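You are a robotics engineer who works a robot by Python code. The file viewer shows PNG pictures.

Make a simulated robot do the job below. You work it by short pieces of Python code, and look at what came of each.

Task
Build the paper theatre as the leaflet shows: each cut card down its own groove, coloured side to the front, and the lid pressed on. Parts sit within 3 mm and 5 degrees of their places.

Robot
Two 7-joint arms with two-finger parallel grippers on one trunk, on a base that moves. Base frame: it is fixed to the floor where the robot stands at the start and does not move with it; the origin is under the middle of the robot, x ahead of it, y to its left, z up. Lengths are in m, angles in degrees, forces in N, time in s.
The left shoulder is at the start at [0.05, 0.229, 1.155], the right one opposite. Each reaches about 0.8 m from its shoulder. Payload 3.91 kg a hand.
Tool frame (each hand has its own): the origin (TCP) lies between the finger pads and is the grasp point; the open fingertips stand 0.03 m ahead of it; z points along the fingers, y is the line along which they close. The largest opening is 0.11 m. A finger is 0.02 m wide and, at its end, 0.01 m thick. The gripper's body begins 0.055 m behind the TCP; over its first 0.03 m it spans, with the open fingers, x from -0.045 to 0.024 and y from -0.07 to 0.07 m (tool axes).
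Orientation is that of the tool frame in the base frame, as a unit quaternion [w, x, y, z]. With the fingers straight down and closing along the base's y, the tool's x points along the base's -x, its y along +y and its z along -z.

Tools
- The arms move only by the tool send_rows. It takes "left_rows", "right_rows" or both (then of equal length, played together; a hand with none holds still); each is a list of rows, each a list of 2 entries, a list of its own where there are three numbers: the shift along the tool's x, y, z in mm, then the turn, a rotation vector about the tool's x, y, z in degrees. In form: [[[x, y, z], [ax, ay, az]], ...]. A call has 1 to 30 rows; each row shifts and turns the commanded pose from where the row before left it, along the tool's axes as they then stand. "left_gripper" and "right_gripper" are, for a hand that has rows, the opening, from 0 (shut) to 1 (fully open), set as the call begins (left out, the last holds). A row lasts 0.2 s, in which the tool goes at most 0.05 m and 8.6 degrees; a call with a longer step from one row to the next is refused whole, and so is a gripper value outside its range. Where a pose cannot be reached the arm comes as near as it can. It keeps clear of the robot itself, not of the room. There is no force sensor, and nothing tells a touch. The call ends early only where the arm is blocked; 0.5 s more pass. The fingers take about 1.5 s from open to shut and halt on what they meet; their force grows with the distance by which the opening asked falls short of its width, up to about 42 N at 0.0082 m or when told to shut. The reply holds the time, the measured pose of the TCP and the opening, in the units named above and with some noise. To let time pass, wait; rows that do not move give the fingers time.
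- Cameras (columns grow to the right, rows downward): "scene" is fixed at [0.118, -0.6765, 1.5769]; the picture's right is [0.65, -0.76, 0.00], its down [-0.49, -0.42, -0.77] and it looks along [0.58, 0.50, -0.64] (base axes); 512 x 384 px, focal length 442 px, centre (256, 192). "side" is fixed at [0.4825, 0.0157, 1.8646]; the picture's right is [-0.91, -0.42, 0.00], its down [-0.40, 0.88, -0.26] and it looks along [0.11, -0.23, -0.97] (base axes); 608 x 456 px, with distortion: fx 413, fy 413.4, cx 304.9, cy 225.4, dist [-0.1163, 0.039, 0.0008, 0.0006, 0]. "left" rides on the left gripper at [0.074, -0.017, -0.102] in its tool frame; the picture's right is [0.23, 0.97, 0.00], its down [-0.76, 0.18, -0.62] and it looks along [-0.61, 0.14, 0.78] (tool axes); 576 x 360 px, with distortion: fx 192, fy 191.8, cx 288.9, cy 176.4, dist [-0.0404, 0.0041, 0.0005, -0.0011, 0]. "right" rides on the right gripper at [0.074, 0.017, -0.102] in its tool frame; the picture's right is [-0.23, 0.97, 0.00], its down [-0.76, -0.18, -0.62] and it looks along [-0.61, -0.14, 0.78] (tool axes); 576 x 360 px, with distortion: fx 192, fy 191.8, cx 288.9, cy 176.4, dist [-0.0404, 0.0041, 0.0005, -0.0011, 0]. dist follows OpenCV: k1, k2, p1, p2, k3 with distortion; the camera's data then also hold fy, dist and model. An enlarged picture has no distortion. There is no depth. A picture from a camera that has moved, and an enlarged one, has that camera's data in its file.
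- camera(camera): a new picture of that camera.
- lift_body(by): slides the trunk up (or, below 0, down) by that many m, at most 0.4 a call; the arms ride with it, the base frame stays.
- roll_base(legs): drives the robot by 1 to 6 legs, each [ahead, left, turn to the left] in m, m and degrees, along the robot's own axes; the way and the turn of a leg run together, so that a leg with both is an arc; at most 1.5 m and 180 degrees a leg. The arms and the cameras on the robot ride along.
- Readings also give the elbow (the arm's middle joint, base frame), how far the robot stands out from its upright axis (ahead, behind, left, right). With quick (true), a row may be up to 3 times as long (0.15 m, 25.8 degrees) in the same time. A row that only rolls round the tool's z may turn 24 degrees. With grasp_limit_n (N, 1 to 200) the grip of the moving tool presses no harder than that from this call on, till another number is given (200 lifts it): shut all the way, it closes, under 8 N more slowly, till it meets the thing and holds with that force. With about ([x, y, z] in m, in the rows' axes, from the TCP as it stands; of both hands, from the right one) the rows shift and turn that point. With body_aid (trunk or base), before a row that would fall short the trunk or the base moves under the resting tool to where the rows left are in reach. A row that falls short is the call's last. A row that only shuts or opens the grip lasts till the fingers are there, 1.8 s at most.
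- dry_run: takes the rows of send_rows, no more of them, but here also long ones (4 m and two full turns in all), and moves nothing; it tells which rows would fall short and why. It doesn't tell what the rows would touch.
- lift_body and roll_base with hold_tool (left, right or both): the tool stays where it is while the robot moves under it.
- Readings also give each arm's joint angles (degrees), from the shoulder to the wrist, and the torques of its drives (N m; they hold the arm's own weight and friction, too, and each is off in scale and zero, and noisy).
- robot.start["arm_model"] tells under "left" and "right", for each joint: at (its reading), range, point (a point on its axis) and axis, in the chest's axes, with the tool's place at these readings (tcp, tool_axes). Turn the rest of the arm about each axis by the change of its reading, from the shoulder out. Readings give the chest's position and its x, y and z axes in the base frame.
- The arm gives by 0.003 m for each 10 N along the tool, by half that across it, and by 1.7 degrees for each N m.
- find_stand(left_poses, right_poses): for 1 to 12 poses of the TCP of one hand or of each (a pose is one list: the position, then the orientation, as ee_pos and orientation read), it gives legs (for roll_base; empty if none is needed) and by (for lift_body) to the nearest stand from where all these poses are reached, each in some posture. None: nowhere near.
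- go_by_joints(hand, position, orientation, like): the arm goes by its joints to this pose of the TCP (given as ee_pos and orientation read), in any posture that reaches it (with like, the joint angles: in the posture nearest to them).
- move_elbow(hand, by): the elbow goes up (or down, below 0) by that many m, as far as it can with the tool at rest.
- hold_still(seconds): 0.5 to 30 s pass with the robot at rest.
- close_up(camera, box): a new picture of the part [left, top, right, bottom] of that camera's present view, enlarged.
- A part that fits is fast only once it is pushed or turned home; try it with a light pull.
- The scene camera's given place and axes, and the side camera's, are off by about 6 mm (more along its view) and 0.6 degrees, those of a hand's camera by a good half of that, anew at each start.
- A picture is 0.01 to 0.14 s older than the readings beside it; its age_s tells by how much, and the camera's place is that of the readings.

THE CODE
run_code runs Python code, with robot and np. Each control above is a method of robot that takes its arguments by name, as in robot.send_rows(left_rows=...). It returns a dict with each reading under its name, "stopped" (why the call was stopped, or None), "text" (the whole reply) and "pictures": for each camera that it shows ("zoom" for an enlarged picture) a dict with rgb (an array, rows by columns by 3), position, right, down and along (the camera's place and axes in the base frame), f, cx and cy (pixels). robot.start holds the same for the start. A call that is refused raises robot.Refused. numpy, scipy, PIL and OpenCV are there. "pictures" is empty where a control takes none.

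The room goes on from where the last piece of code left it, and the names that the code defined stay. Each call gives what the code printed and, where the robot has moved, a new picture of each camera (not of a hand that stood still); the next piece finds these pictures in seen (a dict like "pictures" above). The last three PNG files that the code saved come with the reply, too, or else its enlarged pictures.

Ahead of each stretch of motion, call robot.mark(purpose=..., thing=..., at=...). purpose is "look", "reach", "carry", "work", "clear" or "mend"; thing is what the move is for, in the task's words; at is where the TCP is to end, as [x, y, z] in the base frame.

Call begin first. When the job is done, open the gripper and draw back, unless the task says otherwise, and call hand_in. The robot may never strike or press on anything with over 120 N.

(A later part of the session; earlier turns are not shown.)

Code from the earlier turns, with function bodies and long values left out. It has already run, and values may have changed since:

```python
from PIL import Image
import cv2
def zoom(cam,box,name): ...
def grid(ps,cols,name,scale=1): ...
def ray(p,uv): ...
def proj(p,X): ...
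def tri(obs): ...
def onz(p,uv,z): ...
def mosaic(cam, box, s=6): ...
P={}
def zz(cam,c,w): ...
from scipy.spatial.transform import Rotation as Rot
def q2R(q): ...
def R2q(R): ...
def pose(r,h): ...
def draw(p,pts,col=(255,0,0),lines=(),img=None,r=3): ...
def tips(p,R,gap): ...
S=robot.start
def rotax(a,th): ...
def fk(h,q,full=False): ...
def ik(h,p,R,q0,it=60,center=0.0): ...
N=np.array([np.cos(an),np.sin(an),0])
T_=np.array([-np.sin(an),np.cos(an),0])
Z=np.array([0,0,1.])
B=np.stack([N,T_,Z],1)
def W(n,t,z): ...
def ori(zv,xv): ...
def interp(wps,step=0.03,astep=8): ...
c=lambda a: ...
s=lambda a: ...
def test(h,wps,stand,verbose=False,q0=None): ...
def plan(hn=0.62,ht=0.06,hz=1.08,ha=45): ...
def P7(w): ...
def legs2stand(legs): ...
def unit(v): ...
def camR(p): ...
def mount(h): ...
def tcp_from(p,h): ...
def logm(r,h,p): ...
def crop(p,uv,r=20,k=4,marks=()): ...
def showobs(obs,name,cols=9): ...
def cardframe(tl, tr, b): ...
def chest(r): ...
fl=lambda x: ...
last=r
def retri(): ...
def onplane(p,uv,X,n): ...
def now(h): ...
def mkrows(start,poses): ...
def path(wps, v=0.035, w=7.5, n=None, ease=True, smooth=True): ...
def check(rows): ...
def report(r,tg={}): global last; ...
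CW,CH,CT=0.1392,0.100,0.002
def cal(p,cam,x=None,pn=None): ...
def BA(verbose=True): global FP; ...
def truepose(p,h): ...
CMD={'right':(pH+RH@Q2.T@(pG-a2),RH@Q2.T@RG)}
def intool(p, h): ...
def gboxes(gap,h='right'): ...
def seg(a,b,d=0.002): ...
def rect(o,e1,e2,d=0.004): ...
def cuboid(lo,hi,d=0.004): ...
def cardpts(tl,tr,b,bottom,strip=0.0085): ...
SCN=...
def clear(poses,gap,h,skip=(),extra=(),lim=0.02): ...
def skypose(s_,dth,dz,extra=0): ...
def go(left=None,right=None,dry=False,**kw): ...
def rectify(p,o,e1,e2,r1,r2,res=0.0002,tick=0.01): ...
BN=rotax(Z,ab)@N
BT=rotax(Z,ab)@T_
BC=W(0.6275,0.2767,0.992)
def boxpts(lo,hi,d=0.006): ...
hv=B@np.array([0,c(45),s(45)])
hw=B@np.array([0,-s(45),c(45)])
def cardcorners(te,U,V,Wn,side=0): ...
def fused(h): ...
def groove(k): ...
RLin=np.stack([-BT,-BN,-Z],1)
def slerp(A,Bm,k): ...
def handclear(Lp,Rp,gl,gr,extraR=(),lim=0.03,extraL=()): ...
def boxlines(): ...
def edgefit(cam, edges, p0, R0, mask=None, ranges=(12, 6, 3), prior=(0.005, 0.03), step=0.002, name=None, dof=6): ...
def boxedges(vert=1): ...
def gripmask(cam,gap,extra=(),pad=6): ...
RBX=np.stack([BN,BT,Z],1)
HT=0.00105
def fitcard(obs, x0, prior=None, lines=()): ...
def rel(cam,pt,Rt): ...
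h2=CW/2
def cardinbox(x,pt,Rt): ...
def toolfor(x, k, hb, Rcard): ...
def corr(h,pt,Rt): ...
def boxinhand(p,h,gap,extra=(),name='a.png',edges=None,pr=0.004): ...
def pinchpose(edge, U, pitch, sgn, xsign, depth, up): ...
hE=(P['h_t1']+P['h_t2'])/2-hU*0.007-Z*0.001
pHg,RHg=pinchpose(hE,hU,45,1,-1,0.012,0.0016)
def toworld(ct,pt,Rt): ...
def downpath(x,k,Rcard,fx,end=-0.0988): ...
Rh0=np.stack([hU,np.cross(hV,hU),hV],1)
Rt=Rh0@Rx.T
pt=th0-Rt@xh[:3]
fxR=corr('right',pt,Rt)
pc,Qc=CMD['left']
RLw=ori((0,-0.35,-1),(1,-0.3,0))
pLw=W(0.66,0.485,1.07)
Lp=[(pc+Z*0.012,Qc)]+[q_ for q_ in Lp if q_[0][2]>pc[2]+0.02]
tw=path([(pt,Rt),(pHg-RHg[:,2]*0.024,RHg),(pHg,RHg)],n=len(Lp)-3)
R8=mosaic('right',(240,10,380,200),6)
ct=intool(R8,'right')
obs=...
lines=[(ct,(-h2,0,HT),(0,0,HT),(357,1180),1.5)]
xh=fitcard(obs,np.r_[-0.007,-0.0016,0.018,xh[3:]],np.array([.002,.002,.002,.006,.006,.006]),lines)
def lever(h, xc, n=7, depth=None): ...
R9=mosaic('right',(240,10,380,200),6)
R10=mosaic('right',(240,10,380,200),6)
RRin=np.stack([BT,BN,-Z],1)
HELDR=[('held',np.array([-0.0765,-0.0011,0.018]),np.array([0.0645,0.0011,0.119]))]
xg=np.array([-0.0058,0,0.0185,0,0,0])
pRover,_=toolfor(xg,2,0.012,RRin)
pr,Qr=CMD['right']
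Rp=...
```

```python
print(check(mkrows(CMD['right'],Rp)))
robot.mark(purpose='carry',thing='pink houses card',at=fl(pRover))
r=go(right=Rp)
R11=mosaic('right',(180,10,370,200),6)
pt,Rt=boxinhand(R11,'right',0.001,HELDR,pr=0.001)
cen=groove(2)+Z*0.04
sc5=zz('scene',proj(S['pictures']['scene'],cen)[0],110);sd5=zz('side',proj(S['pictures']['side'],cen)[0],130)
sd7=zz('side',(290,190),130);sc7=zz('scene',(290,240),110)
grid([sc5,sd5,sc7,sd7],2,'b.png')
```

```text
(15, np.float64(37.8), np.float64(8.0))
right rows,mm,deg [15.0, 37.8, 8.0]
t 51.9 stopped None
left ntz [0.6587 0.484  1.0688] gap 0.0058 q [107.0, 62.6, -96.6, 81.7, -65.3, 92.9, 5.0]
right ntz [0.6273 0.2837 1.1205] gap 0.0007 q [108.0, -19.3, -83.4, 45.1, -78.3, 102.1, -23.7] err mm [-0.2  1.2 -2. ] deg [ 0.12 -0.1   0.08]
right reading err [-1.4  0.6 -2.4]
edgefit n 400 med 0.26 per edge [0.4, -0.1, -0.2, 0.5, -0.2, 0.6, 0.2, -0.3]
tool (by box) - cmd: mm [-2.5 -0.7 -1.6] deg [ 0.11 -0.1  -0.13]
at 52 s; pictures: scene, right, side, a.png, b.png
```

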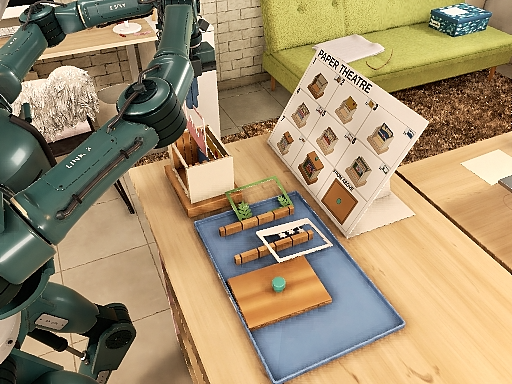

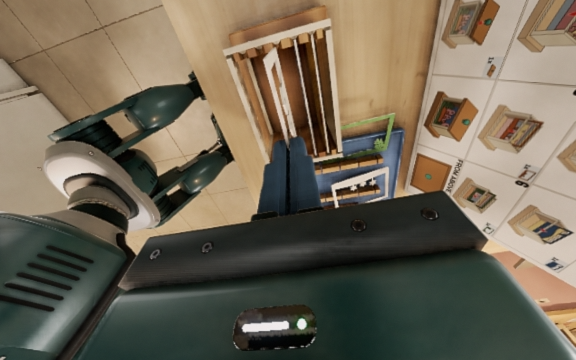

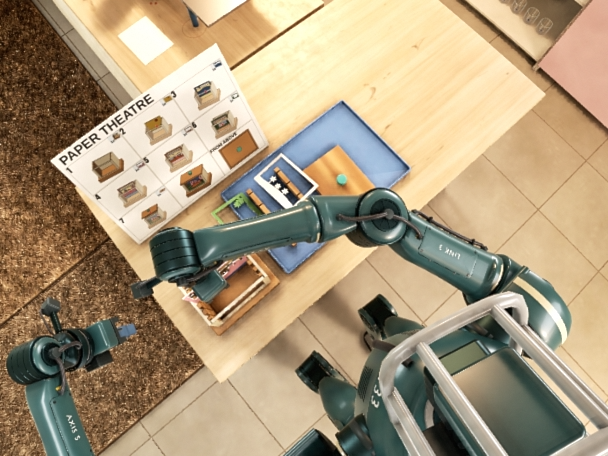

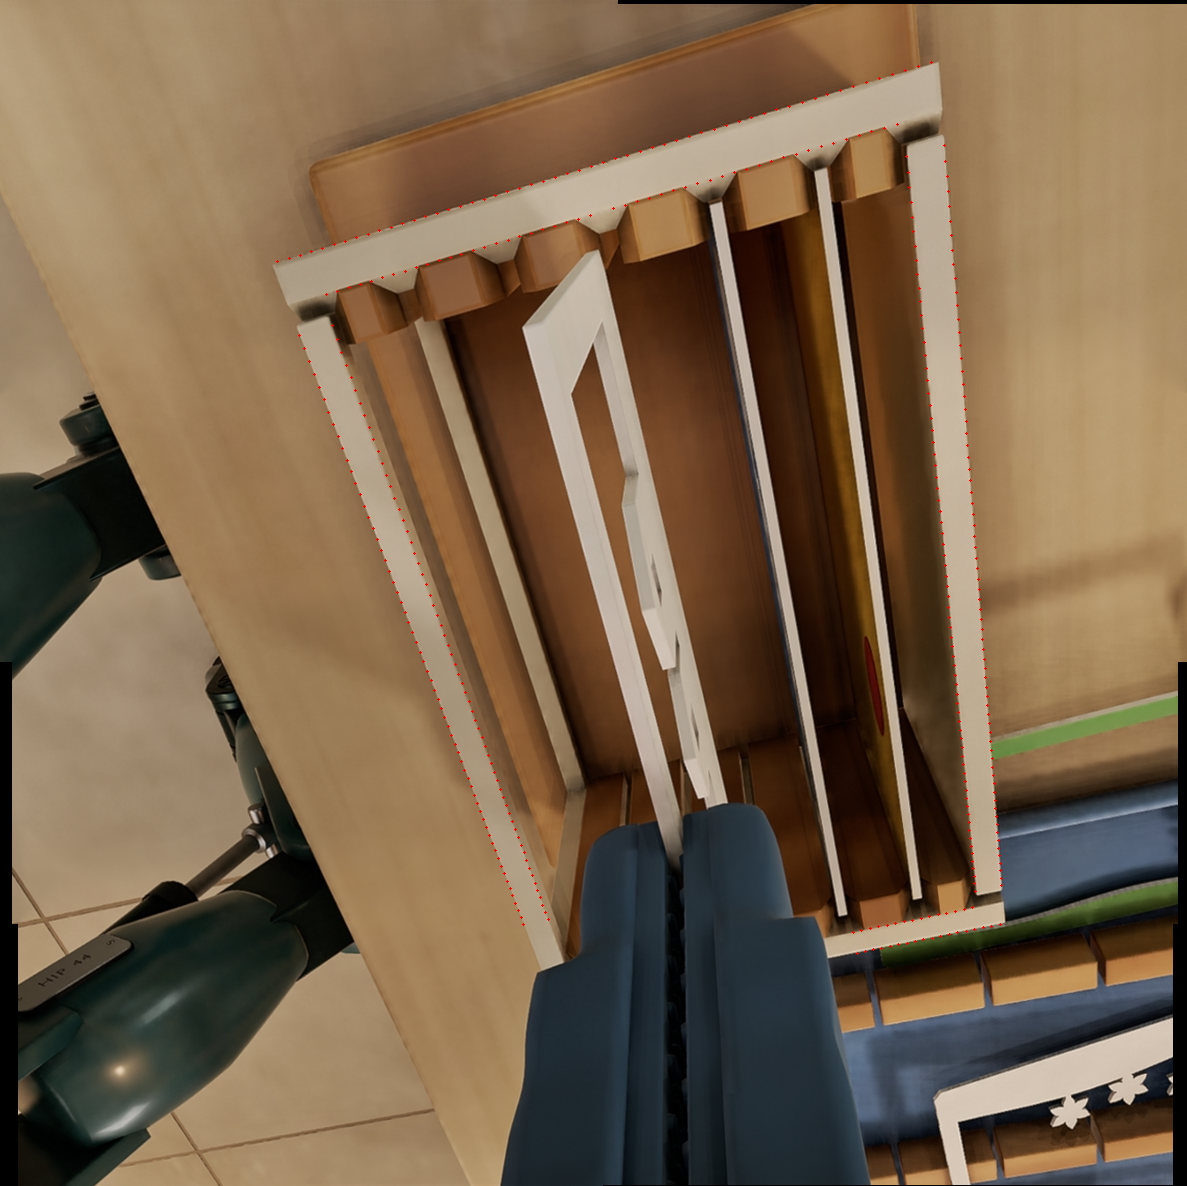

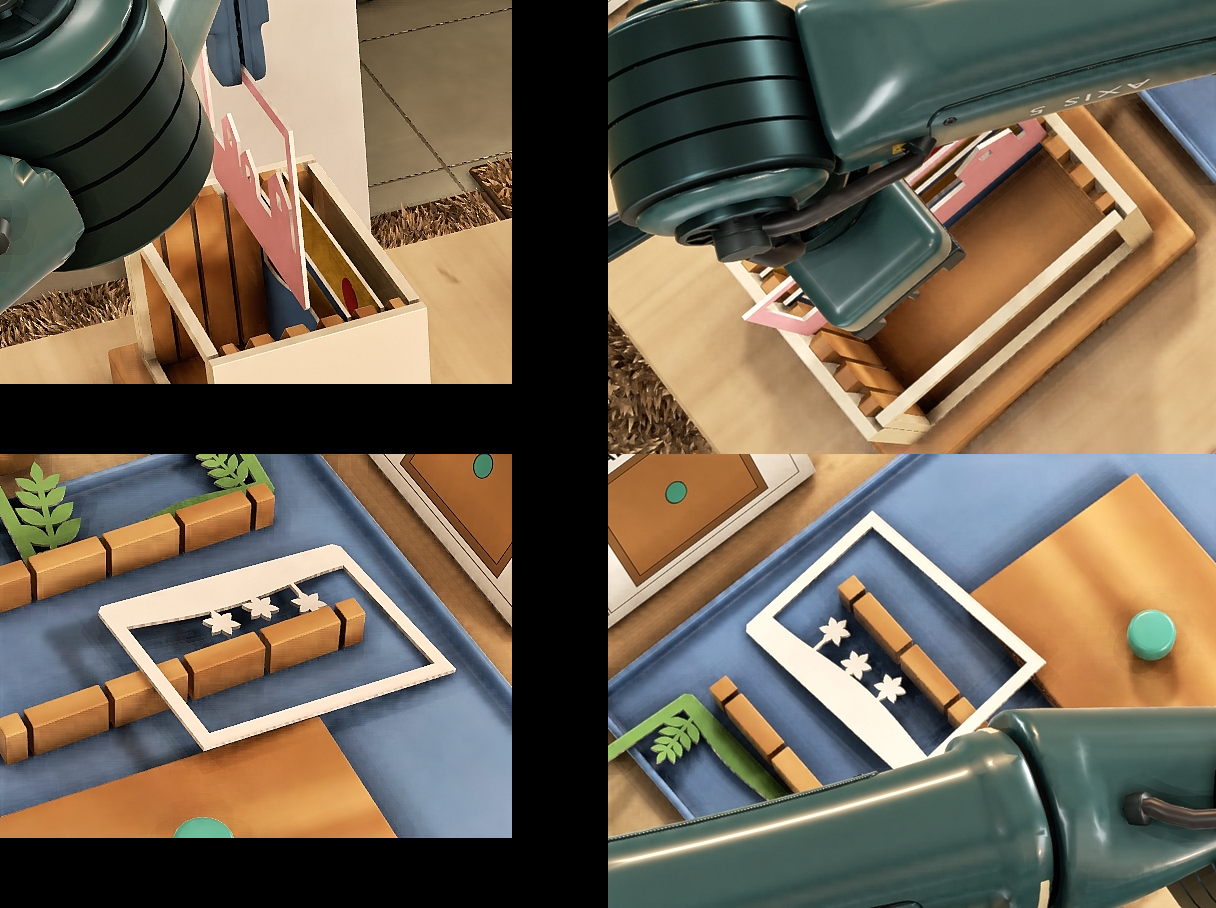

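```python
ct=intool(R11,'right')
obs=[(ct,(h2,0,-HT),(523,329),1),(ct,(h2,0,HT),(541,323),2),(ct,(h2,0.097,HT),(598,250),1.5)]
lines=[(ct,(h2,0.1,HT),(0,0.1,HT),(726,802),1),(ct,(h2,0,-HT),(0,0,-HT),(658,820),1)]
showobs([[R11,'right','c',o[2],1] for o in obs]+[[R11,'right','l',o[3],1] for o in lines],'a.png')
x=fitcard(obs,xg,np.array([.003,.001,.0015,.02,.01,.01]),lines)
Cn=cardinbox(x,pt,Rt)
cb=toworld(ct,pt,Rt)
for nm,uvs in [('sky',[(821,169),(917,899)]),('blue',[(716,203),(842,916)])]:
    print(nm,[((onplane(cb,uv,BC,Z)-BC)@RBX*1000).round(1) for uv in uvs])
for cm,nm,pts in[(sc5,'scene',[((290,130),1),((307,308),2)]),(sd5,'side',[((135,317),0)])]:
    for uv,i in pts:
        X=Cn[i]+(Z*0.003 if i>=2 else 0);o,d=ray(cal(cm,nm),uv);e=(o+d*((X-o)@d))-X;print(nm,i,'seen - model',(B.T@e*1000).round(1))
```

```text
card [-5.1  0.4 19.1] [ 0.31 -0.4  -0.03] sd [0.1 0.2 1.5] [0.12 0.12 0.12] res [-0.6  0.   1.9 -0.2 -0.5 -0.   0.5 -0.6  0.2  0.4  0.4  0.3 -0.7 -0.1]
corners in box axes (mm)
 [[ -1.9  69.7 109.4]
 [ -2.2 -69.5 110.1]
 [ -2.5 -70.   10.1]
 [ -2.3  69.2   9.4]]
sky [array([35.6, 70.6,  0. ]), array([ 35.7, -68.1,   0. ])]
blue [array([18.3, 70.2,  0. ]), array([ 18.1, -68.5,   0. ])]
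scene 1 seen - model [-0.9  0.  -0.4]
scene 2 seen - model [-0.5 -0.3 -0.6]
side 0 seen - model [0.3 0.8 0.2]
at 52 s; pictures: a.png
```

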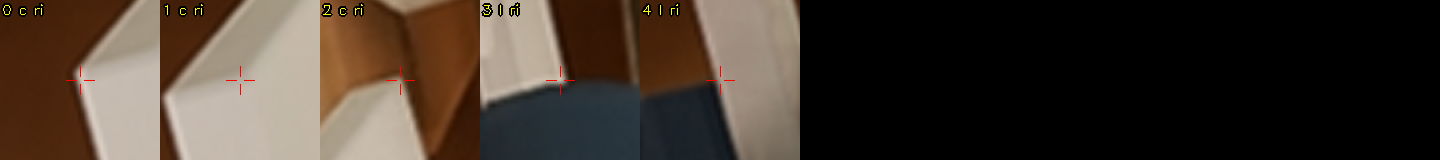

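```python
fx=corr('right',pt,Rt)
Rp=downpath(x,2,RRin,fx)
Rp=[(p_-BT*0.0004,R_) for p_,R_ in Rp]
robot.mark(purpose='carry',thing='pink houses card',at=fl(Rp[-1][0]))
r=go(right=Rp)
if not r['stopped']: r=go(right=[CMD['right']],right_gripper=0.055)
R12=mosaic('right',(210,0,380,160),5);Image.fromarray(R12['rgb']).save('b.png')
sd7=zz('side',(285,180),101);sc7=zz('scene',(292,238),90)
pk=[[sc7,'scene','f',u_,1] for u_ in []]
Image.fromarray(cv2.resize(sc7['rgb'],None,fx=2,fy=2,interpolation=cv2.INTER_CUBIC)).save('a.png')
Image.fromarray(cv2.resize(sd7['rgb'],None,fx=2,fy=2,interpolation=cv2.INTER_CUBIC)).save('c.png')
```

```text
right rows,mm,deg [11.0, 19.0, 0.4]
t 54.4 stopped None
left ntz [0.6583 0.484  1.0689] gap 0.0058 q [107.0, 62.6, -96.6, 81.7, -65.3, 92.8, 5.0]
right ntz [0.6277 0.2832 1.013 ] gap 0.0007 q [97.1, -16.0, -90.1, 54.4, -83.3, 92.1, -19.9] err mm [-1.8  1.3 -1. ] deg [-0.11  0.1  -0.05]
right reading err [ 0.5 -0.2 -2. ]
right rows,mm,deg [1.0, 0.0, 0.0]
t 55.4 stopped None
left ntz [0.6586 0.4839 1.0688] gap 0.0058 q [107.0, 62.6, -96.6, 81.7, -65.3, 92.9, 5.0]
right ntz [0.6288 0.2815 1.0139] gap 0.0054 q [97.1, -15.9, -90.1, 54.4, -83.3, 92.1, -20.0] err mm [-0.7 -0.4 -0.1] deg [-0.13  0.18  0.  ]
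right reading err [ 0.1 -0.6 -0.2]
at 55 s; pictures: scene, right, side, b.png, a.png, c.png
```

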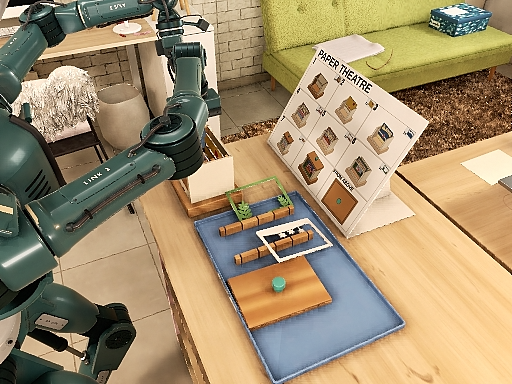

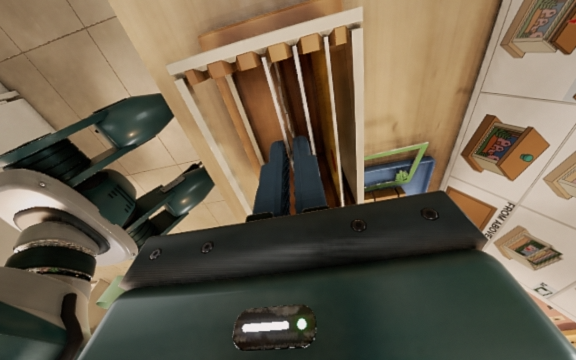

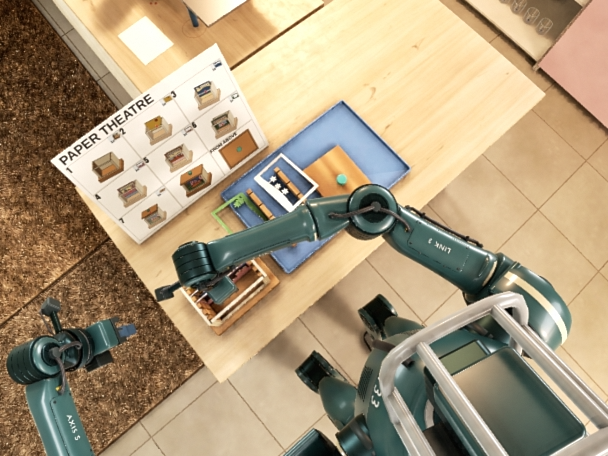

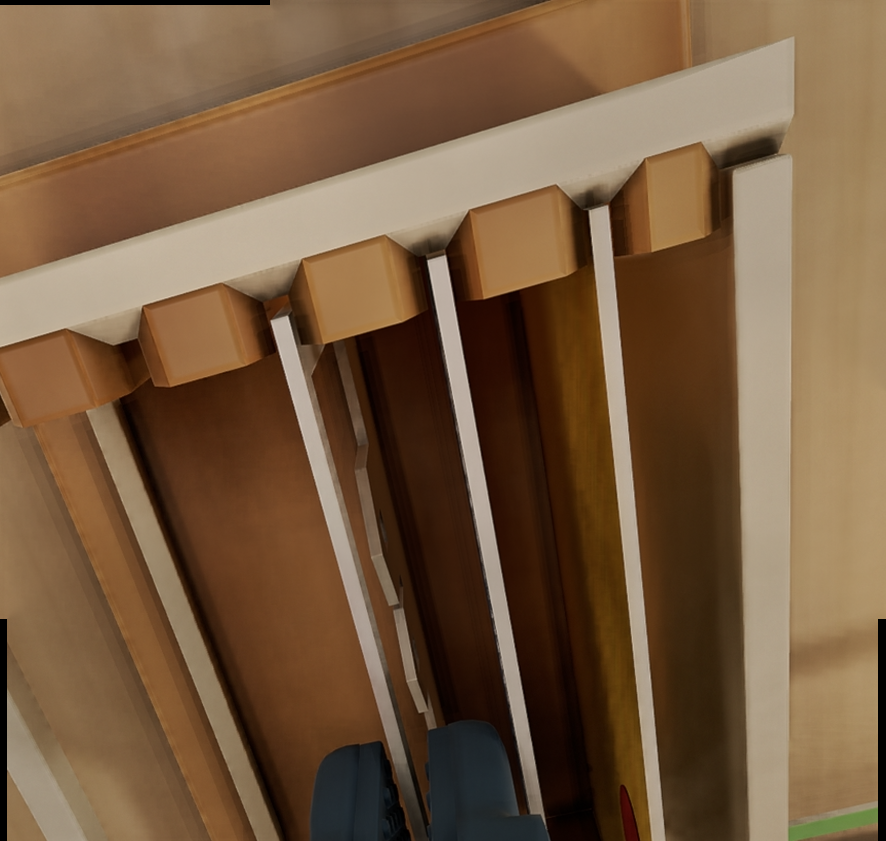

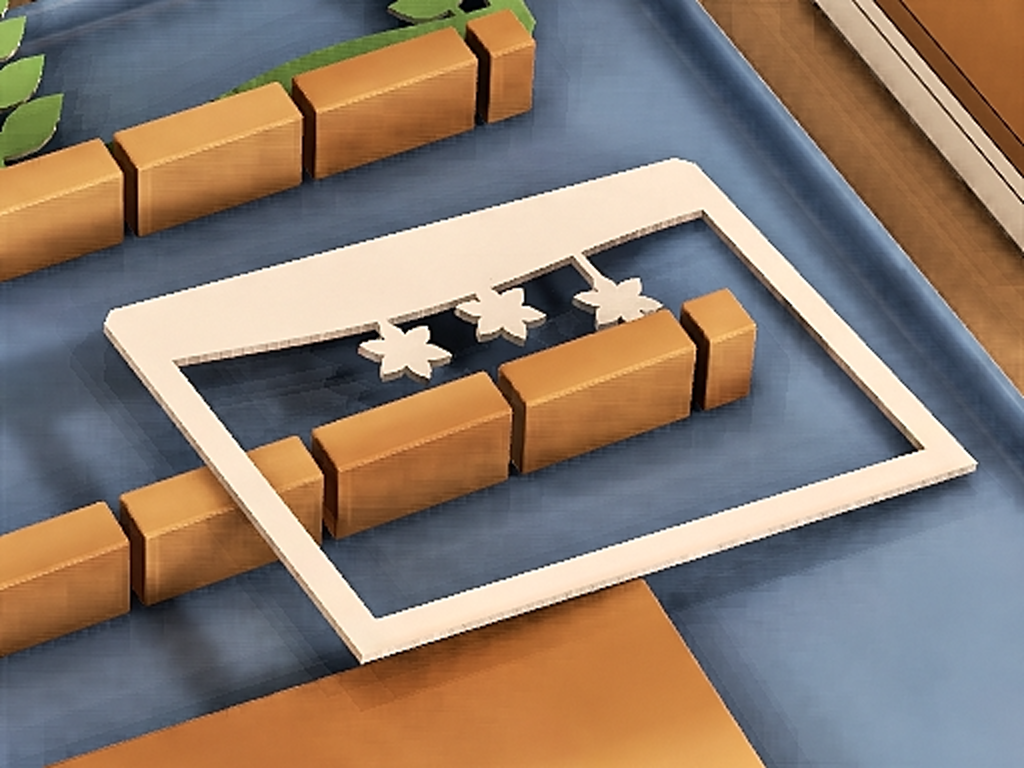

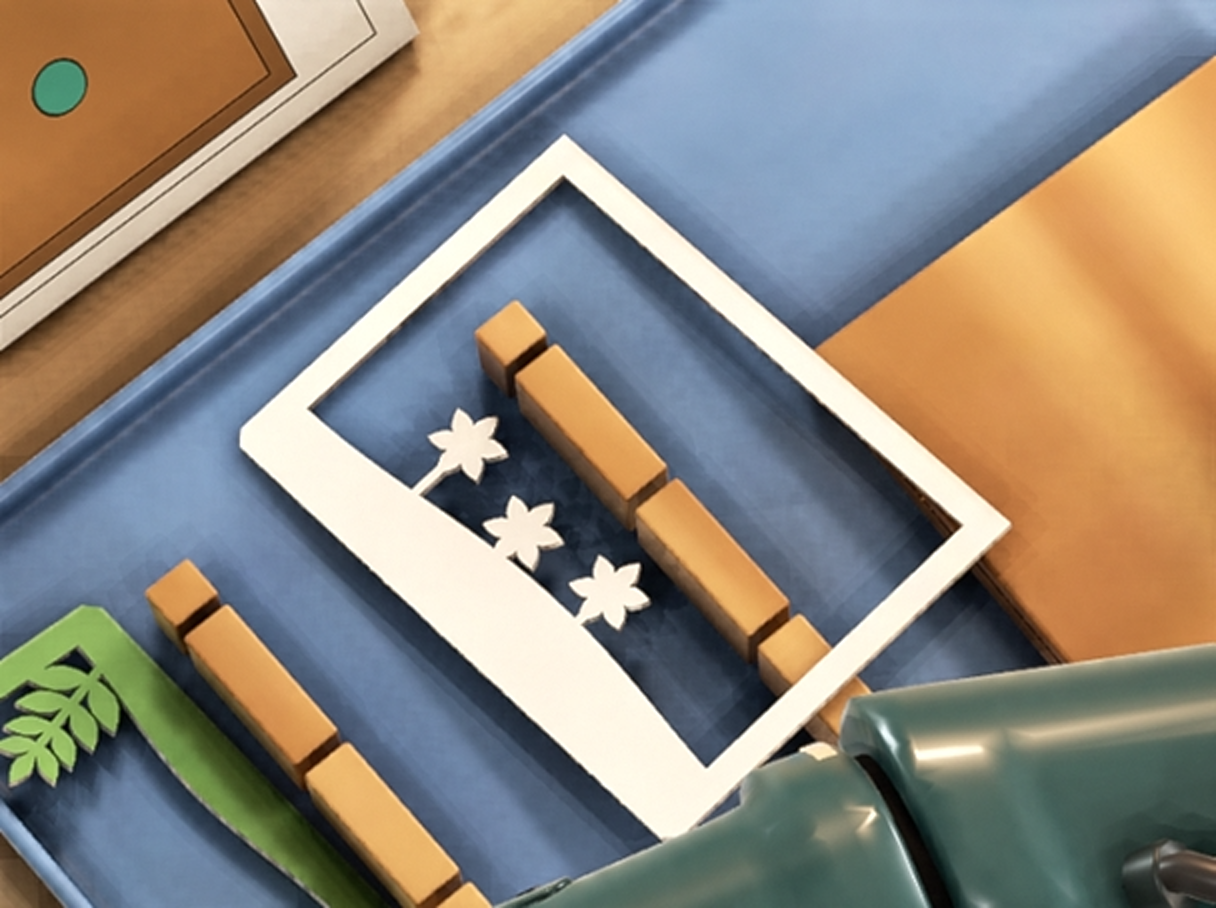

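```python
hf=lambda u_:((u_[0]+.5)/2-.5,(u_[1]+.5)/2-.5)
cS,cD=cal(sc7,'scene'),cal(sd7,'side')
obs=[(cS,(-h2,0,-HT),hf((362,656)),1),(cS,(h2,0,-HT),hf((976,464)),1),(cS,(h2,.097,-HT),hf((694,163)),1),(cS,(h2-.003,.1,-HT),hf((678,158)),1),(cS,(-h2,.097,-HT),hf((104,326)),1),(cS,(-h2+.003,.1,-HT),hf((113,309)),1),
(cD,(-h2,0,-HT),hf((1011,524)),1),(cD,(h2,0,-HT),hf((564,134)),1),(cD,(h2,.097,-HT),hf((241,428)),1),(cD,(h2-.003,.1,-HT),hf((240,447)),1)]
xf=fitcard(obs,np.r_[W(.75,-.04,.885),Rot.from_matrix(Rh0).as_rotvec()])
Rf=Rot.from_rotvec(xf[3:]).as_matrix();print((B.T@Rf).round(3))
cf=lambda a,b,sd_=0:xf[:3]+Rf@np.array([a,sd_,b])
for a,b in [(-h2,0),(-0.04,0),(0,0),(h2,0),(h2,.1),(-h2,.1)]: print(a,b,B.T@cf(a,b))
SCN['flowers']=cardpts(cf(-h2,0,-HT),cf(h2,0,-HT),cf(h2,.1,-HT),0.05,0.007)
print([B.T@P[k] for k in('l_1','l_2')])
```

```text
card [ 663.6 -349.7  877.4] [-88.22  23.01  -9.78] sd [0.2 0.2 0.4] [0.25 0.14 0.17] res [ 0.4  0.2  1.1 -0.3  1.1  0.2 -1.  -0.   0.4 -1.2 -1.   0.7 -0.   0.5  0.2  0.3  0.1  0.5  0.1 -0.2]
[[ 0.987 -0.144 -0.067]
 [ 0.063 -0.027  0.998]
 [-0.145 -0.989 -0.018]]
-0.0696 0 [ 0.6803 -0.0448  0.8875]
-0.04 0 [ 0.7095 -0.0429  0.8832]
0 0 [ 0.749  -0.0404  0.8774]
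0.0696 0 [ 0.8177 -0.036   0.8673]
0.0696 0.1 [0.811  0.0638 0.8655]
-0.0696 0.1 [0.6736 0.055  0.8857]
[array([ 0.5724, -0.0335,  0.8777]), array([ 0.7405, -0.0418,  0.8777])]
at 55 s; pictures: none, as the robot has not moved
```

```python
RF=np.stack([-Rf[:,2],np.cross(Rf[:,1],-Rf[:,2]),Rf[:,1]],1);print((B.T@RF).round(2),np.linalg.det(RF))
pF=cf(-0.0661,0.026)-RF[:,2]*0.023
pFh=pF-RF[:,2]*0.05
pr,Qr=CMD['right']
yaw=lambda a,Q:rotax(Z,np.radians(a))@Q
Rp=path([(pr+Z*0.02,Qr),(pr+Z*0.05-T_*0.01,yaw(-10,Qr)),(W(0.65,0.12,1.07),yaw(-88,Qr)),(W(0.675,0.0,1.03),slerp(yaw(-88,Qr),RF,0.7)),(pFh,RF)],v=0.03,w=8.3)
Rp=[(pr+Z*0.008,Qr),(pr+Z*0.02,Qr)]+Rp
clear(Rp[2:]+[(pF,RF)],0.02,'right');go(right=Rp+[(pF,RF)],dry=True)
q=np.array(last['right_joint angles']);cp,Rc=chest(last)
for p_,R_ in Rp+[(pF,RF)]: q,e,a_=ik('right',Rc.T@(p_-cp),Rc.T@R_,q)
print(q,e)
```

```text
[[ 0.07 -0.99 -0.14]
 [-1.   -0.06 -0.03]
 [ 0.02  0.15 -0.99]] 0.9999999999999997
finger+1-flowers: 6.5mm@23; finger-1-flowers: 6.5mm@23; finger-1-bar2: 7.8mm@23; finger+1-lid: 9.4mm@23; finger+1-bar2: 10.0mm@23; finger-1-lid: 11.5mm@23; finger-1-floor: 12.5mm@23; finger-1-table: 15.5mm@23; finger+1-floor: 16.9mm@23; finger+1-table: 19.9mm@23
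right rows,mm,deg [26.0, 50.0, 8.2]
every row is in reach
[  92.7984   27.0555 -104.9879   77.5875  -79.1687   83.7447  135.3037] 1.6474884057547105e-07
at 55 s; pictures: scene, side
```

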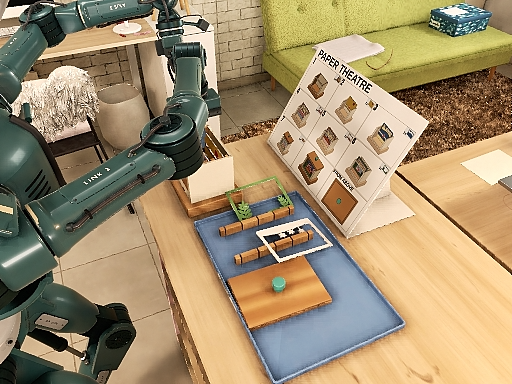

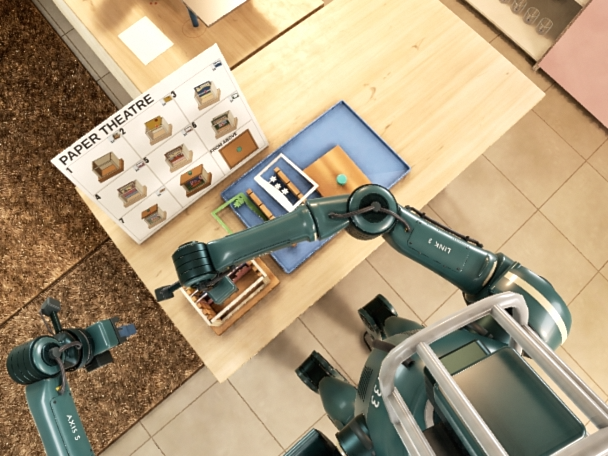

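```python
robot.mark(purpose='reach',thing='red flowers card',at=fl(pF))
r=go(right=Rp)
R13=mosaic('right',(110,60,360,230),5)
cn=[cf(a,b,-HT) for a,b in[(-h2,0),(h2,0),(h2,.097),(-h2,.097)]]
print(proj(cal(R13,'right'),np.array(cn)))
Image.fromarray(draw(cal(R13,'right'),cn)).save('a.png')
sdB=zz('side',(228,285),120)
Image.fromarray(rectify(cal(sdB,'side'),BC,BN,BT,(-0.065,0.065),(-0.09,0.09),0.00025)).save('b.png')
```

```text
right rows,mm,deg [25.0, 25.4, 8.2]
t 60.9 stopped None
left ntz [0.6585 0.4839 1.0688] gap 0.0058 q [107.0, 62.6, -96.6, 81.7, -65.3, 92.9, 5.0]
right ntz [ 0.6912 -0.0174  0.9589] gap 0.0054 q [96.4, 26.8, -101.8, 75.7, -77.0, 89.7, 134.1] err mm [-1.2 -0.8  0.1] deg [-0.03  0.25 -0.02]
right reading err [ 1.9 -1.  -1.5]
[[ 919.2465  228.2149]
 [ 224.6723  400.8683]
 [ 481.8215  741.3042]
 [1018.5753  641.6733]]
at 61 s; pictures: scene, right, side, a.png, b.png
```

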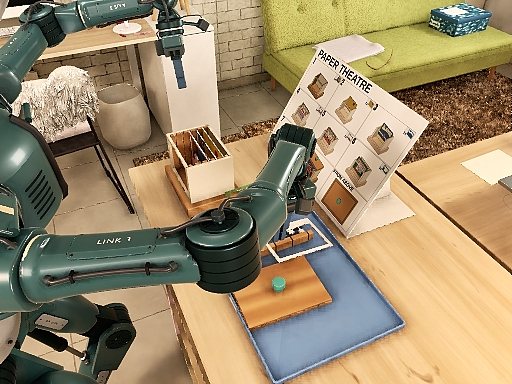

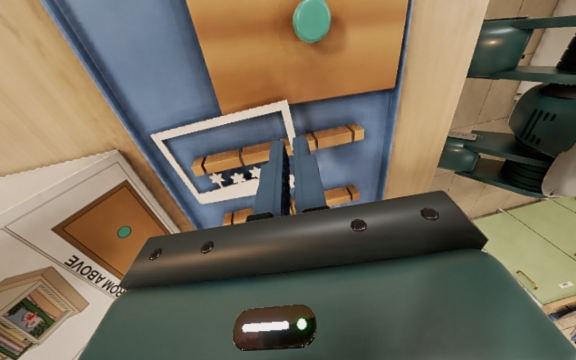

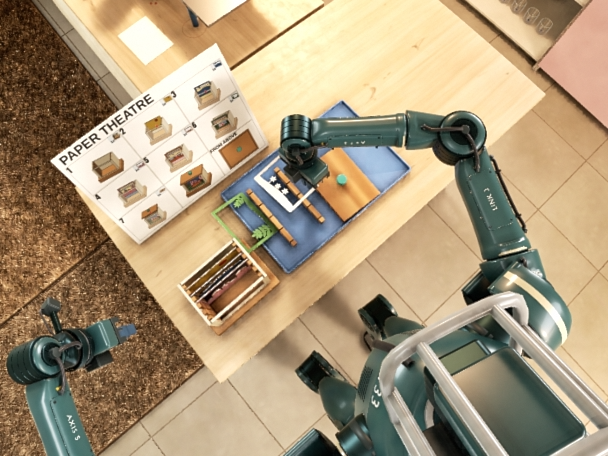

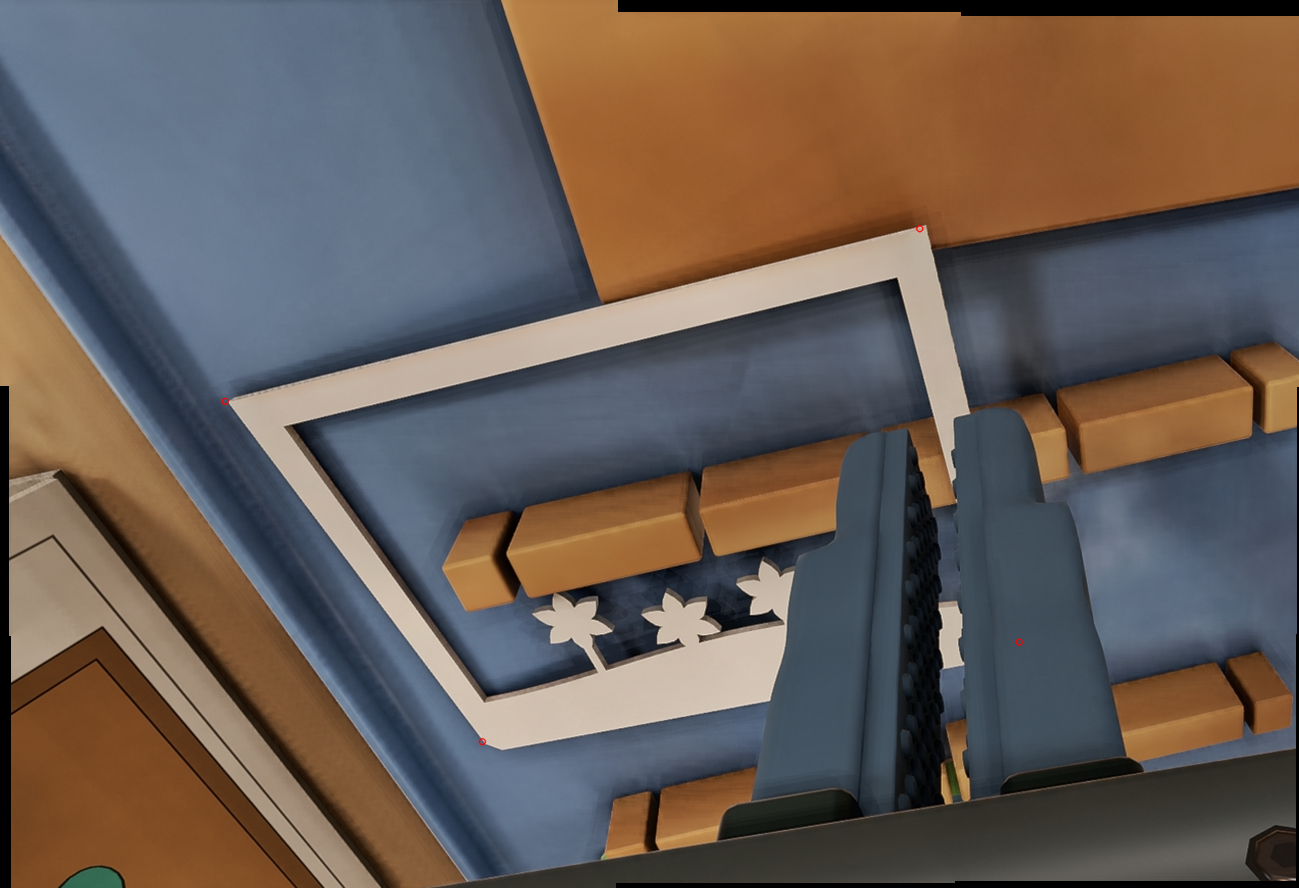

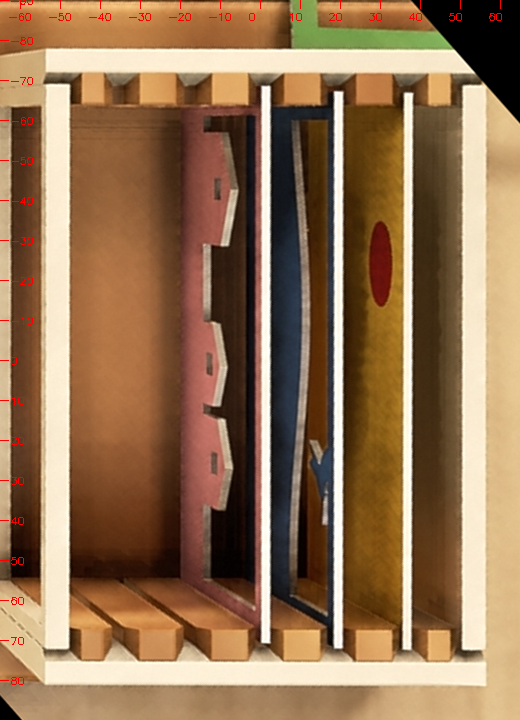

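```python
ct=intool(R13,'right');a,R=now('right')
x0=np.r_[R.T@(xf[:3]-a),Rot.from_matrix(R.T@Rf).as_rotvec()];print(x0[:3]*1000)
obs=[(ct,(-h2,0,-HT),(926,228),2),(ct,(h2,0,-HT),(229,401),1.5),(ct,(h2,.097,-HT),(487,744),1.5),(ct,(h2-.003,.1,-HT),(503,750),2),(ct,(-.0627,.007,-HT),(897,278),1.5),(ct,(.0627,.007,-HT),(285,427),1.5)]
xx=fitcard(obs,x0,np.array([.002,.002,.002,.005,.005,.005]))
def truefrom(xx,Rw,pw,h):
    Rt=Rw@Rot.from_rotvec(xx[3:]).as_matrix().T;pt=pw-Rt@xx[:3]
    print('true-cmd',(B.T@(pt-CMD[h][0])*1000).round(1),np.degrees(B.T@Rot.from_matrix(Rt@CMD[h][1].T).as_rotvec()).round(2));return pt,Rt
pt,Rt=truefrom(xx,Rf,xf[:3],'right');fxR=corr('right',pt,Rt)
Rp=[fxR((pF-RF[:,2]*d_,RF)) for d_ in(0.044,0.034,0.023,0.013,0.006,0.002,0)]
r=go(right=Rp,right_gripper=0.18)
Ra=zz('right',(260,140),200);Image.fromarray(Ra['rgb']).save('a.png')
```

```text
[ 25.2888 -67.7104  72.617 ]
card [ 25.  -66.6  72.2] [ 69.49 -69.32 -69.47] sd [0.2 0.2 0.5] [0.23 0.21 0.18] res [-0.2  0.4  0.6  1.  -0.5 -0.5 -0.1 -0.4  0.5 -0.5 -0.6 -0.2 -0.2  0.6 -0.2  0.1 -0.5  0. ]
true-cmd [-0.2 -0.8 -0.5] [-0.14  0.22 -0.08]
right rows,mm,deg [7.0, 11.0, 0.3]
t 62.8 stopped None
left ntz [0.6586 0.4839 1.0688] gap 0.0058 q [107.0, 62.6, -96.6, 81.7, -65.3, 92.9, 5.0]
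right ntz [ 0.6846 -0.0151  0.9109] gap 0.0195 q [92.0, 27.1, -103.4, 77.2, -79.9, 84.5, 135.2] err mm [-0.9  2.1  1.1] deg [0.19 0.22 0.  ]
right reading err [0.6 1.4 1.6]
at 63 s; pictures: scene, right, side, a.png
```

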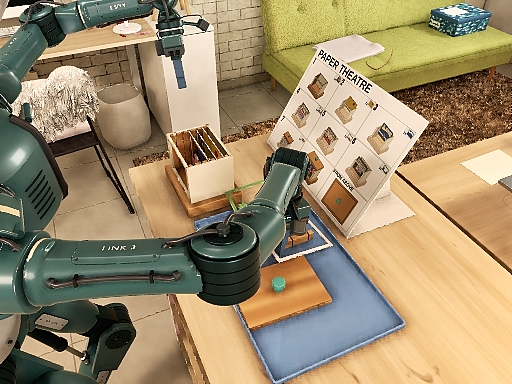

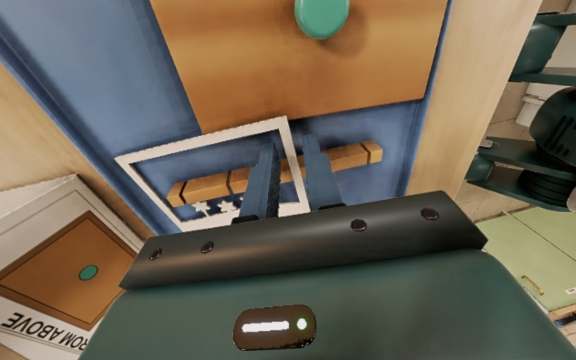

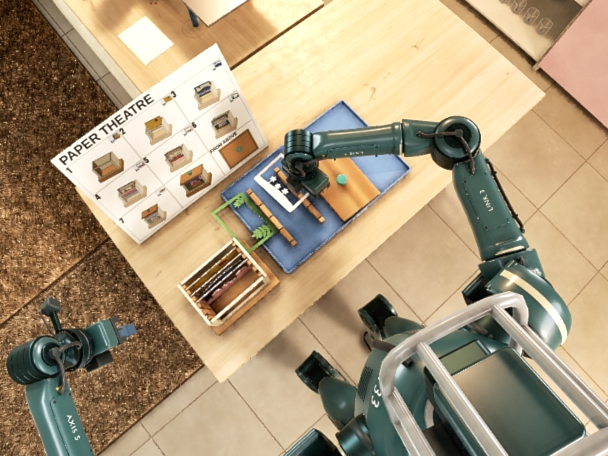

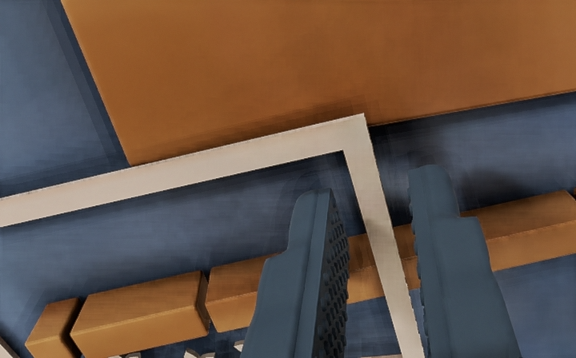

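```python
r=go(right=[CMD['right']],right_gripper=0.0)
flbox=[('card',np.array([-0.073,-0.1357,0.0225]),np.array([0.027,0.0035,0.0245]))]
TE=W(0.605,0.095,1.085)
RRh=np.stack([hv,N,-hw],1);pRh=TE-RRh@np.array([0.027,-0.0661,0.0235])
RLh=np.stack([-N,np.cross(-hv,-N),-hv],1);pLpre=TE+hv*(0.03-0.008+0.032)
pr,Qr=CMD['right'];Qm=ori((0,0.15,-1),(1,0,0))
Rp=[(pr+Z*0.005,Qr),(pr+Z*0.018,Qr),(pr+Z*0.035,Qr)]+path([(pr+Z*0.035,Qr),(pr+Z*0.06,slerp(Qr,Qm,0.15)),(W(0.675,-0.03,1.03),Qm),(W(0.672,0.0,1.065),slerp(Qm,RRh,0.55)),(pRh,RRh)],w=8.4)
nn=len(Rp)
Lp=[CMD['left']]*(nn-20)+path([CMD['left'],(W(0.63,0.33,1.13),slerp(CMD['left'][1],RLh,0.5)),(pLpre,RLh)],n=20)
clear(Rp[2:],0.006,'right',extra=flbox,skip=('flowers',));clear(Lp,0.02,'left');handclear(Lp,Rp,0.02,0.006,flbox,lim=0.04)
go(left=Lp,right=Rp,dry=True)
Ra=zz('right',(200,160),240);Image.fromarray(Ra['rgb']).save('a.png')
```

```text
right rows,mm,deg [1.0, 0.0, 0.0]
t 63.3 stopped None
left ntz [0.6586 0.4839 1.0688] gap 0.0058 q [107.0, 62.6, -96.6, 81.7, -65.3, 92.9, 5.0]
right ntz [ 0.6846 -0.0151  0.9108] gap 0.0057 q [92.0, 27.1, -103.4, 77.2, -79.9, 84.5, 135.2] err mm [-0.9  2.1  1. ] deg [0.19 0.23 0.  ]
right reading err [0.6 1.4 1.4]
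card-bar2: 18.0mm@0

hands: Lfinger-1-Rcard: 25.6mm@26; Lfinger+1-Rcard: 25.6mm@26
left rows,mm,deg [27.0, 23.0, 8.9]
right rows,mm,deg [27.0, 17.0, 8.1]
every row is in reach
at 63 s; pictures: scene, right, side, a.png
```

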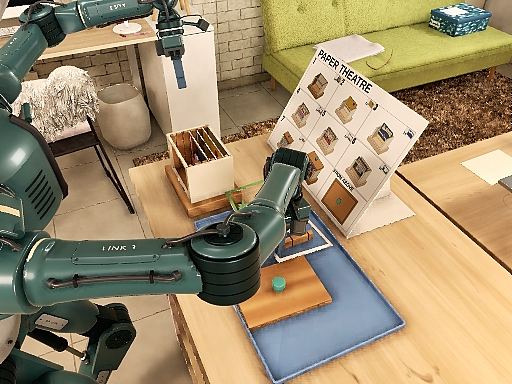

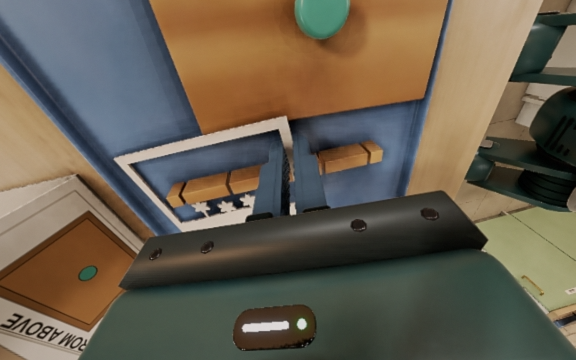

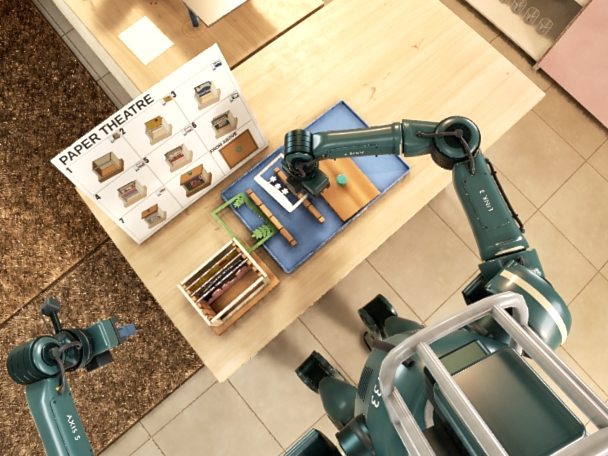

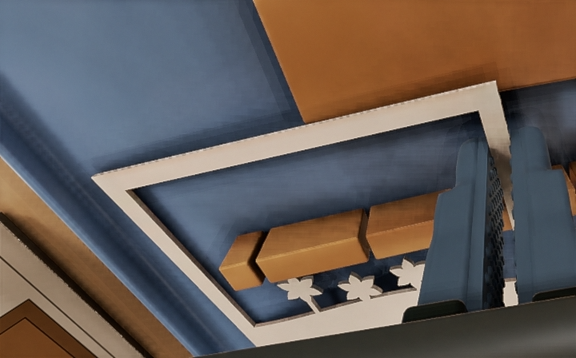

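```python
Lp=[CMD['left']]*(nn-23)+path([CMD['left'],(W(0.63,0.33,1.13),slerp(CMD['left'][1],RLh,0.5)),(pLpre,RLh)],n=23)
handclear(Lp,Rp,0.02,0.006,flbox,lim=0.04);del SCN['flowers']
robot.mark(purpose='carry',thing='red flowers card',at=fl(pRh))
r=go(left=Lp,right=Rp,left_gripper=0.18)
L12=mosaic('left',(230,30,350,230),6)
aR,QR=fused('right');aL,QL=fused('left')
te=aR+QR@np.array([0.027,-0.0661,0.0235])
cc=cardcorners(te,QR[:,1],QR[:,0],-QR[:,2]);print(((cc-aL)@QL*1000).round(1));ct=intool(L12,'left');print(proj(ct,(cc-aL)@QL))
Image.fromarray(draw(ct,(cc-aL)@QL)).save('a.png')
```

```text
hands: Lfinger-1-Rcard: 25.6mm@26; Lfinger+1-Rcard: 25.6mm@26
left rows,mm,deg [27.0, 19.9, 7.6]
right rows,mm,deg [27.0, 17.0, 8.1]
t 69.3 stopped None
left ntz [0.6056 0.1347 1.1244] gap 0.0194 q [93.3, 36.8, -75.4, 103.7, -65.8, 63.8, -114.0] err mm [0.6 1.5 1.2] deg [-0.03  0.08 -0.13]
right ntz [0.671  0.0609 1.0822] gap 0.0057 q [84.5, 40.1, -71.3, 91.5, -65.2, 70.1, -40.7] err mm [-0.1  1.7 -0.3] deg [0.05 0.22 0.12]
left reading err [0.4 1.1 0.9]
right reading err [ 1.7  0.9 -0.3]
[[ 69.2   0.3  54.8]
 [-70.    0.9  54.9]
 [-70.    1.  154.9]
 [ 69.2   0.4 154.8]]
[[511.2255  95.3155]
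 [286.3937 990.8806]
 [307.7245 723.4479]
 [456.1675  58.2003]]
at 69 s; pictures: scene, right, left, side, a.png
```

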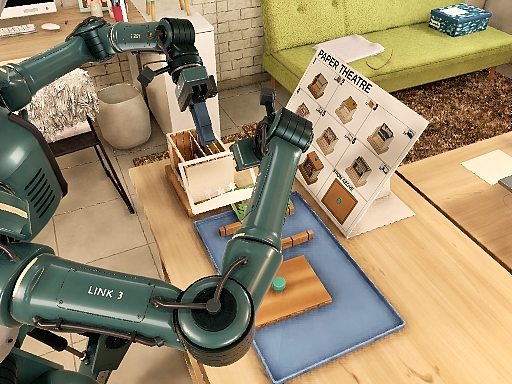

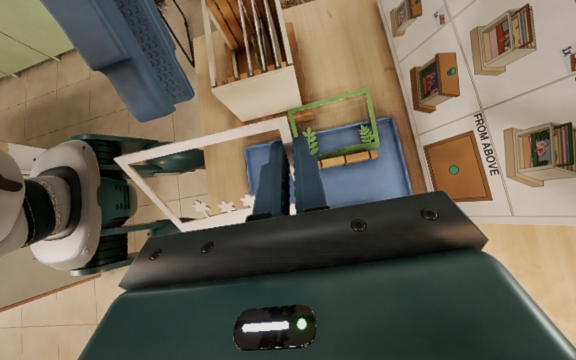

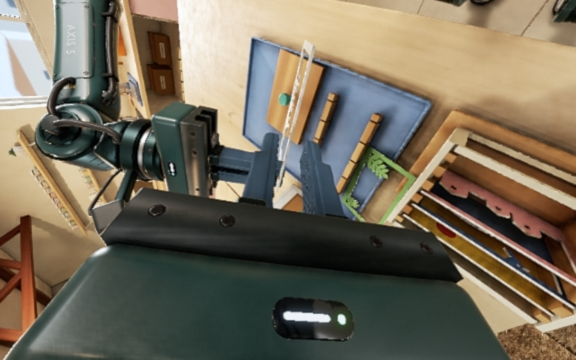

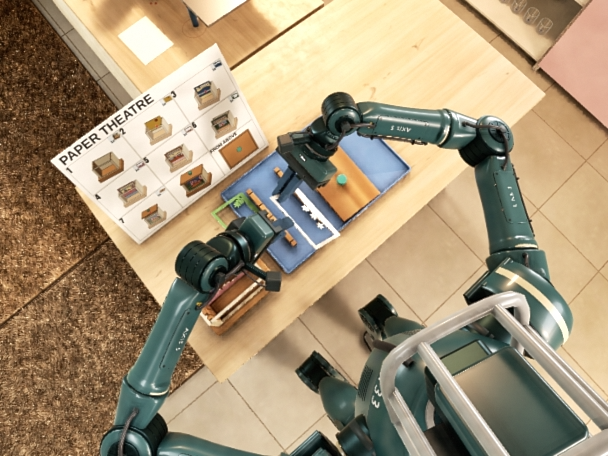

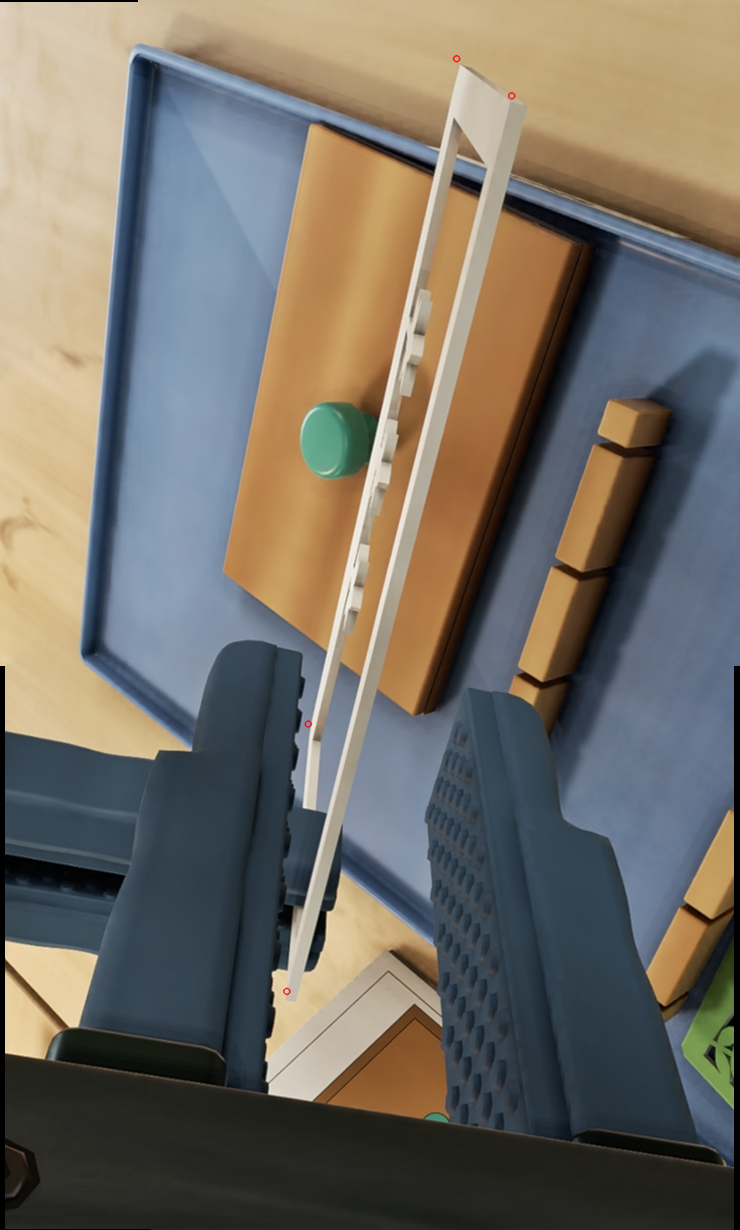

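```python
obs=[(ct,(h2,0,-HT),(511,101),1.5),(ct,(h2,0,HT),(527,105),1.5),(ct,(h2,0.097,-HT),(461,66),1.5),(ct,(-h2,0,HT),(295,1001),1.5),(ct,(-h2,0,-HT),(287,999),1.5)]
x=fitcard(obs,np.array([-0.0004,0.0006,0.0548,0,0,0]),np.array([.002,.003,.002,.02,.02,.02]),[(ct,(h2,0.1,-HT),(0,0.1,-HT),(322,680),2)])
pc,Qc=CMD['left']
Qn=Qc@Rot.from_rotvec(x[3:]).as_matrix();pn_=pc+Qc@x[:3]-Qn[:,2]*(0.03-0.0085)
Lp=[(pn_-Qn[:,2]*d_,Qn) for d_ in(0.023,0.012,0.004,0.001,0)]
robot.mark(purpose='reach',thing='red flowers card',at=fl(pn_))
r=go(left=Lp)
r=go(left=[CMD['left']],left_gripper=0.0)
grid([zz('right',(200,140),200),zz('left',(300,100),200)],2,'a.png')
pLover=groove(3)+Z*(0.122+0.010)+BN*0.002
pc,Qc=CMD['left']
Lp=path([CMD['left'],(W(0.605,0.175,1.14),slerp(Qc,RLin,0.45)),(pLover+Z*0.012,slerp(Qc,RLin,0.93)),(pLover,RLin)],v=0.03,w=8.2)
pr,Qr=CMD['right'];pret=pr-Qr[:,2]*0.028
```

```text
card [-0.8  1.6 53.4] [-0.62 -0.21 -0.3 ] sd [0.1 0.1 0.3] [0.15 0.14 0.09] res [-0.7 -0.3  0.7  0.4 -0.1  0.   1.1 -0.1 -1.1 -0.1 -0.  -0.2  0.3 -0.7 -0.5 -0.2 -0.3]
left rows,mm,deg [5.0, 11.0, 0.7]
t 70.6 stopped None
left ntz [0.6046 0.1102 1.1   ] gap 0.0194 q [91.9, 33.5, -77.8, 103.8, -70.1, 60.4, -111.4] err mm [-1.1 -1.3  0.3] deg [-0.15 -0.07  0.1 ]
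right ntz [0.6711 0.061  1.0824] gap 0.0057 q [84.5, 40.1, -71.4, 91.5, -65.2, 70.1, -40.6]
left reading err [-0.7 -0.5  0.3]
left rows,mm,deg [1.0, 0.0, 0.0]
t 71.4 stopped None
left ntz [0.6052 0.1099 1.0997] gap 0.0006 q [91.9, 33.5, -77.8, 103.8, -70.1, 60.4, -111.2] err mm [-0.5 -1.7  0.1] deg [-0.07 -0.    0.17]
right ntz [0.6711 0.0607 1.0826] gap 0.0057 q [84.5, 40.2, -71.3, 91.6, -65.2, 70.0, -40.6]
left reading err [-0.6 -0.2  0.1]
at 71 s; pictures: scene, left, side, a.png
```

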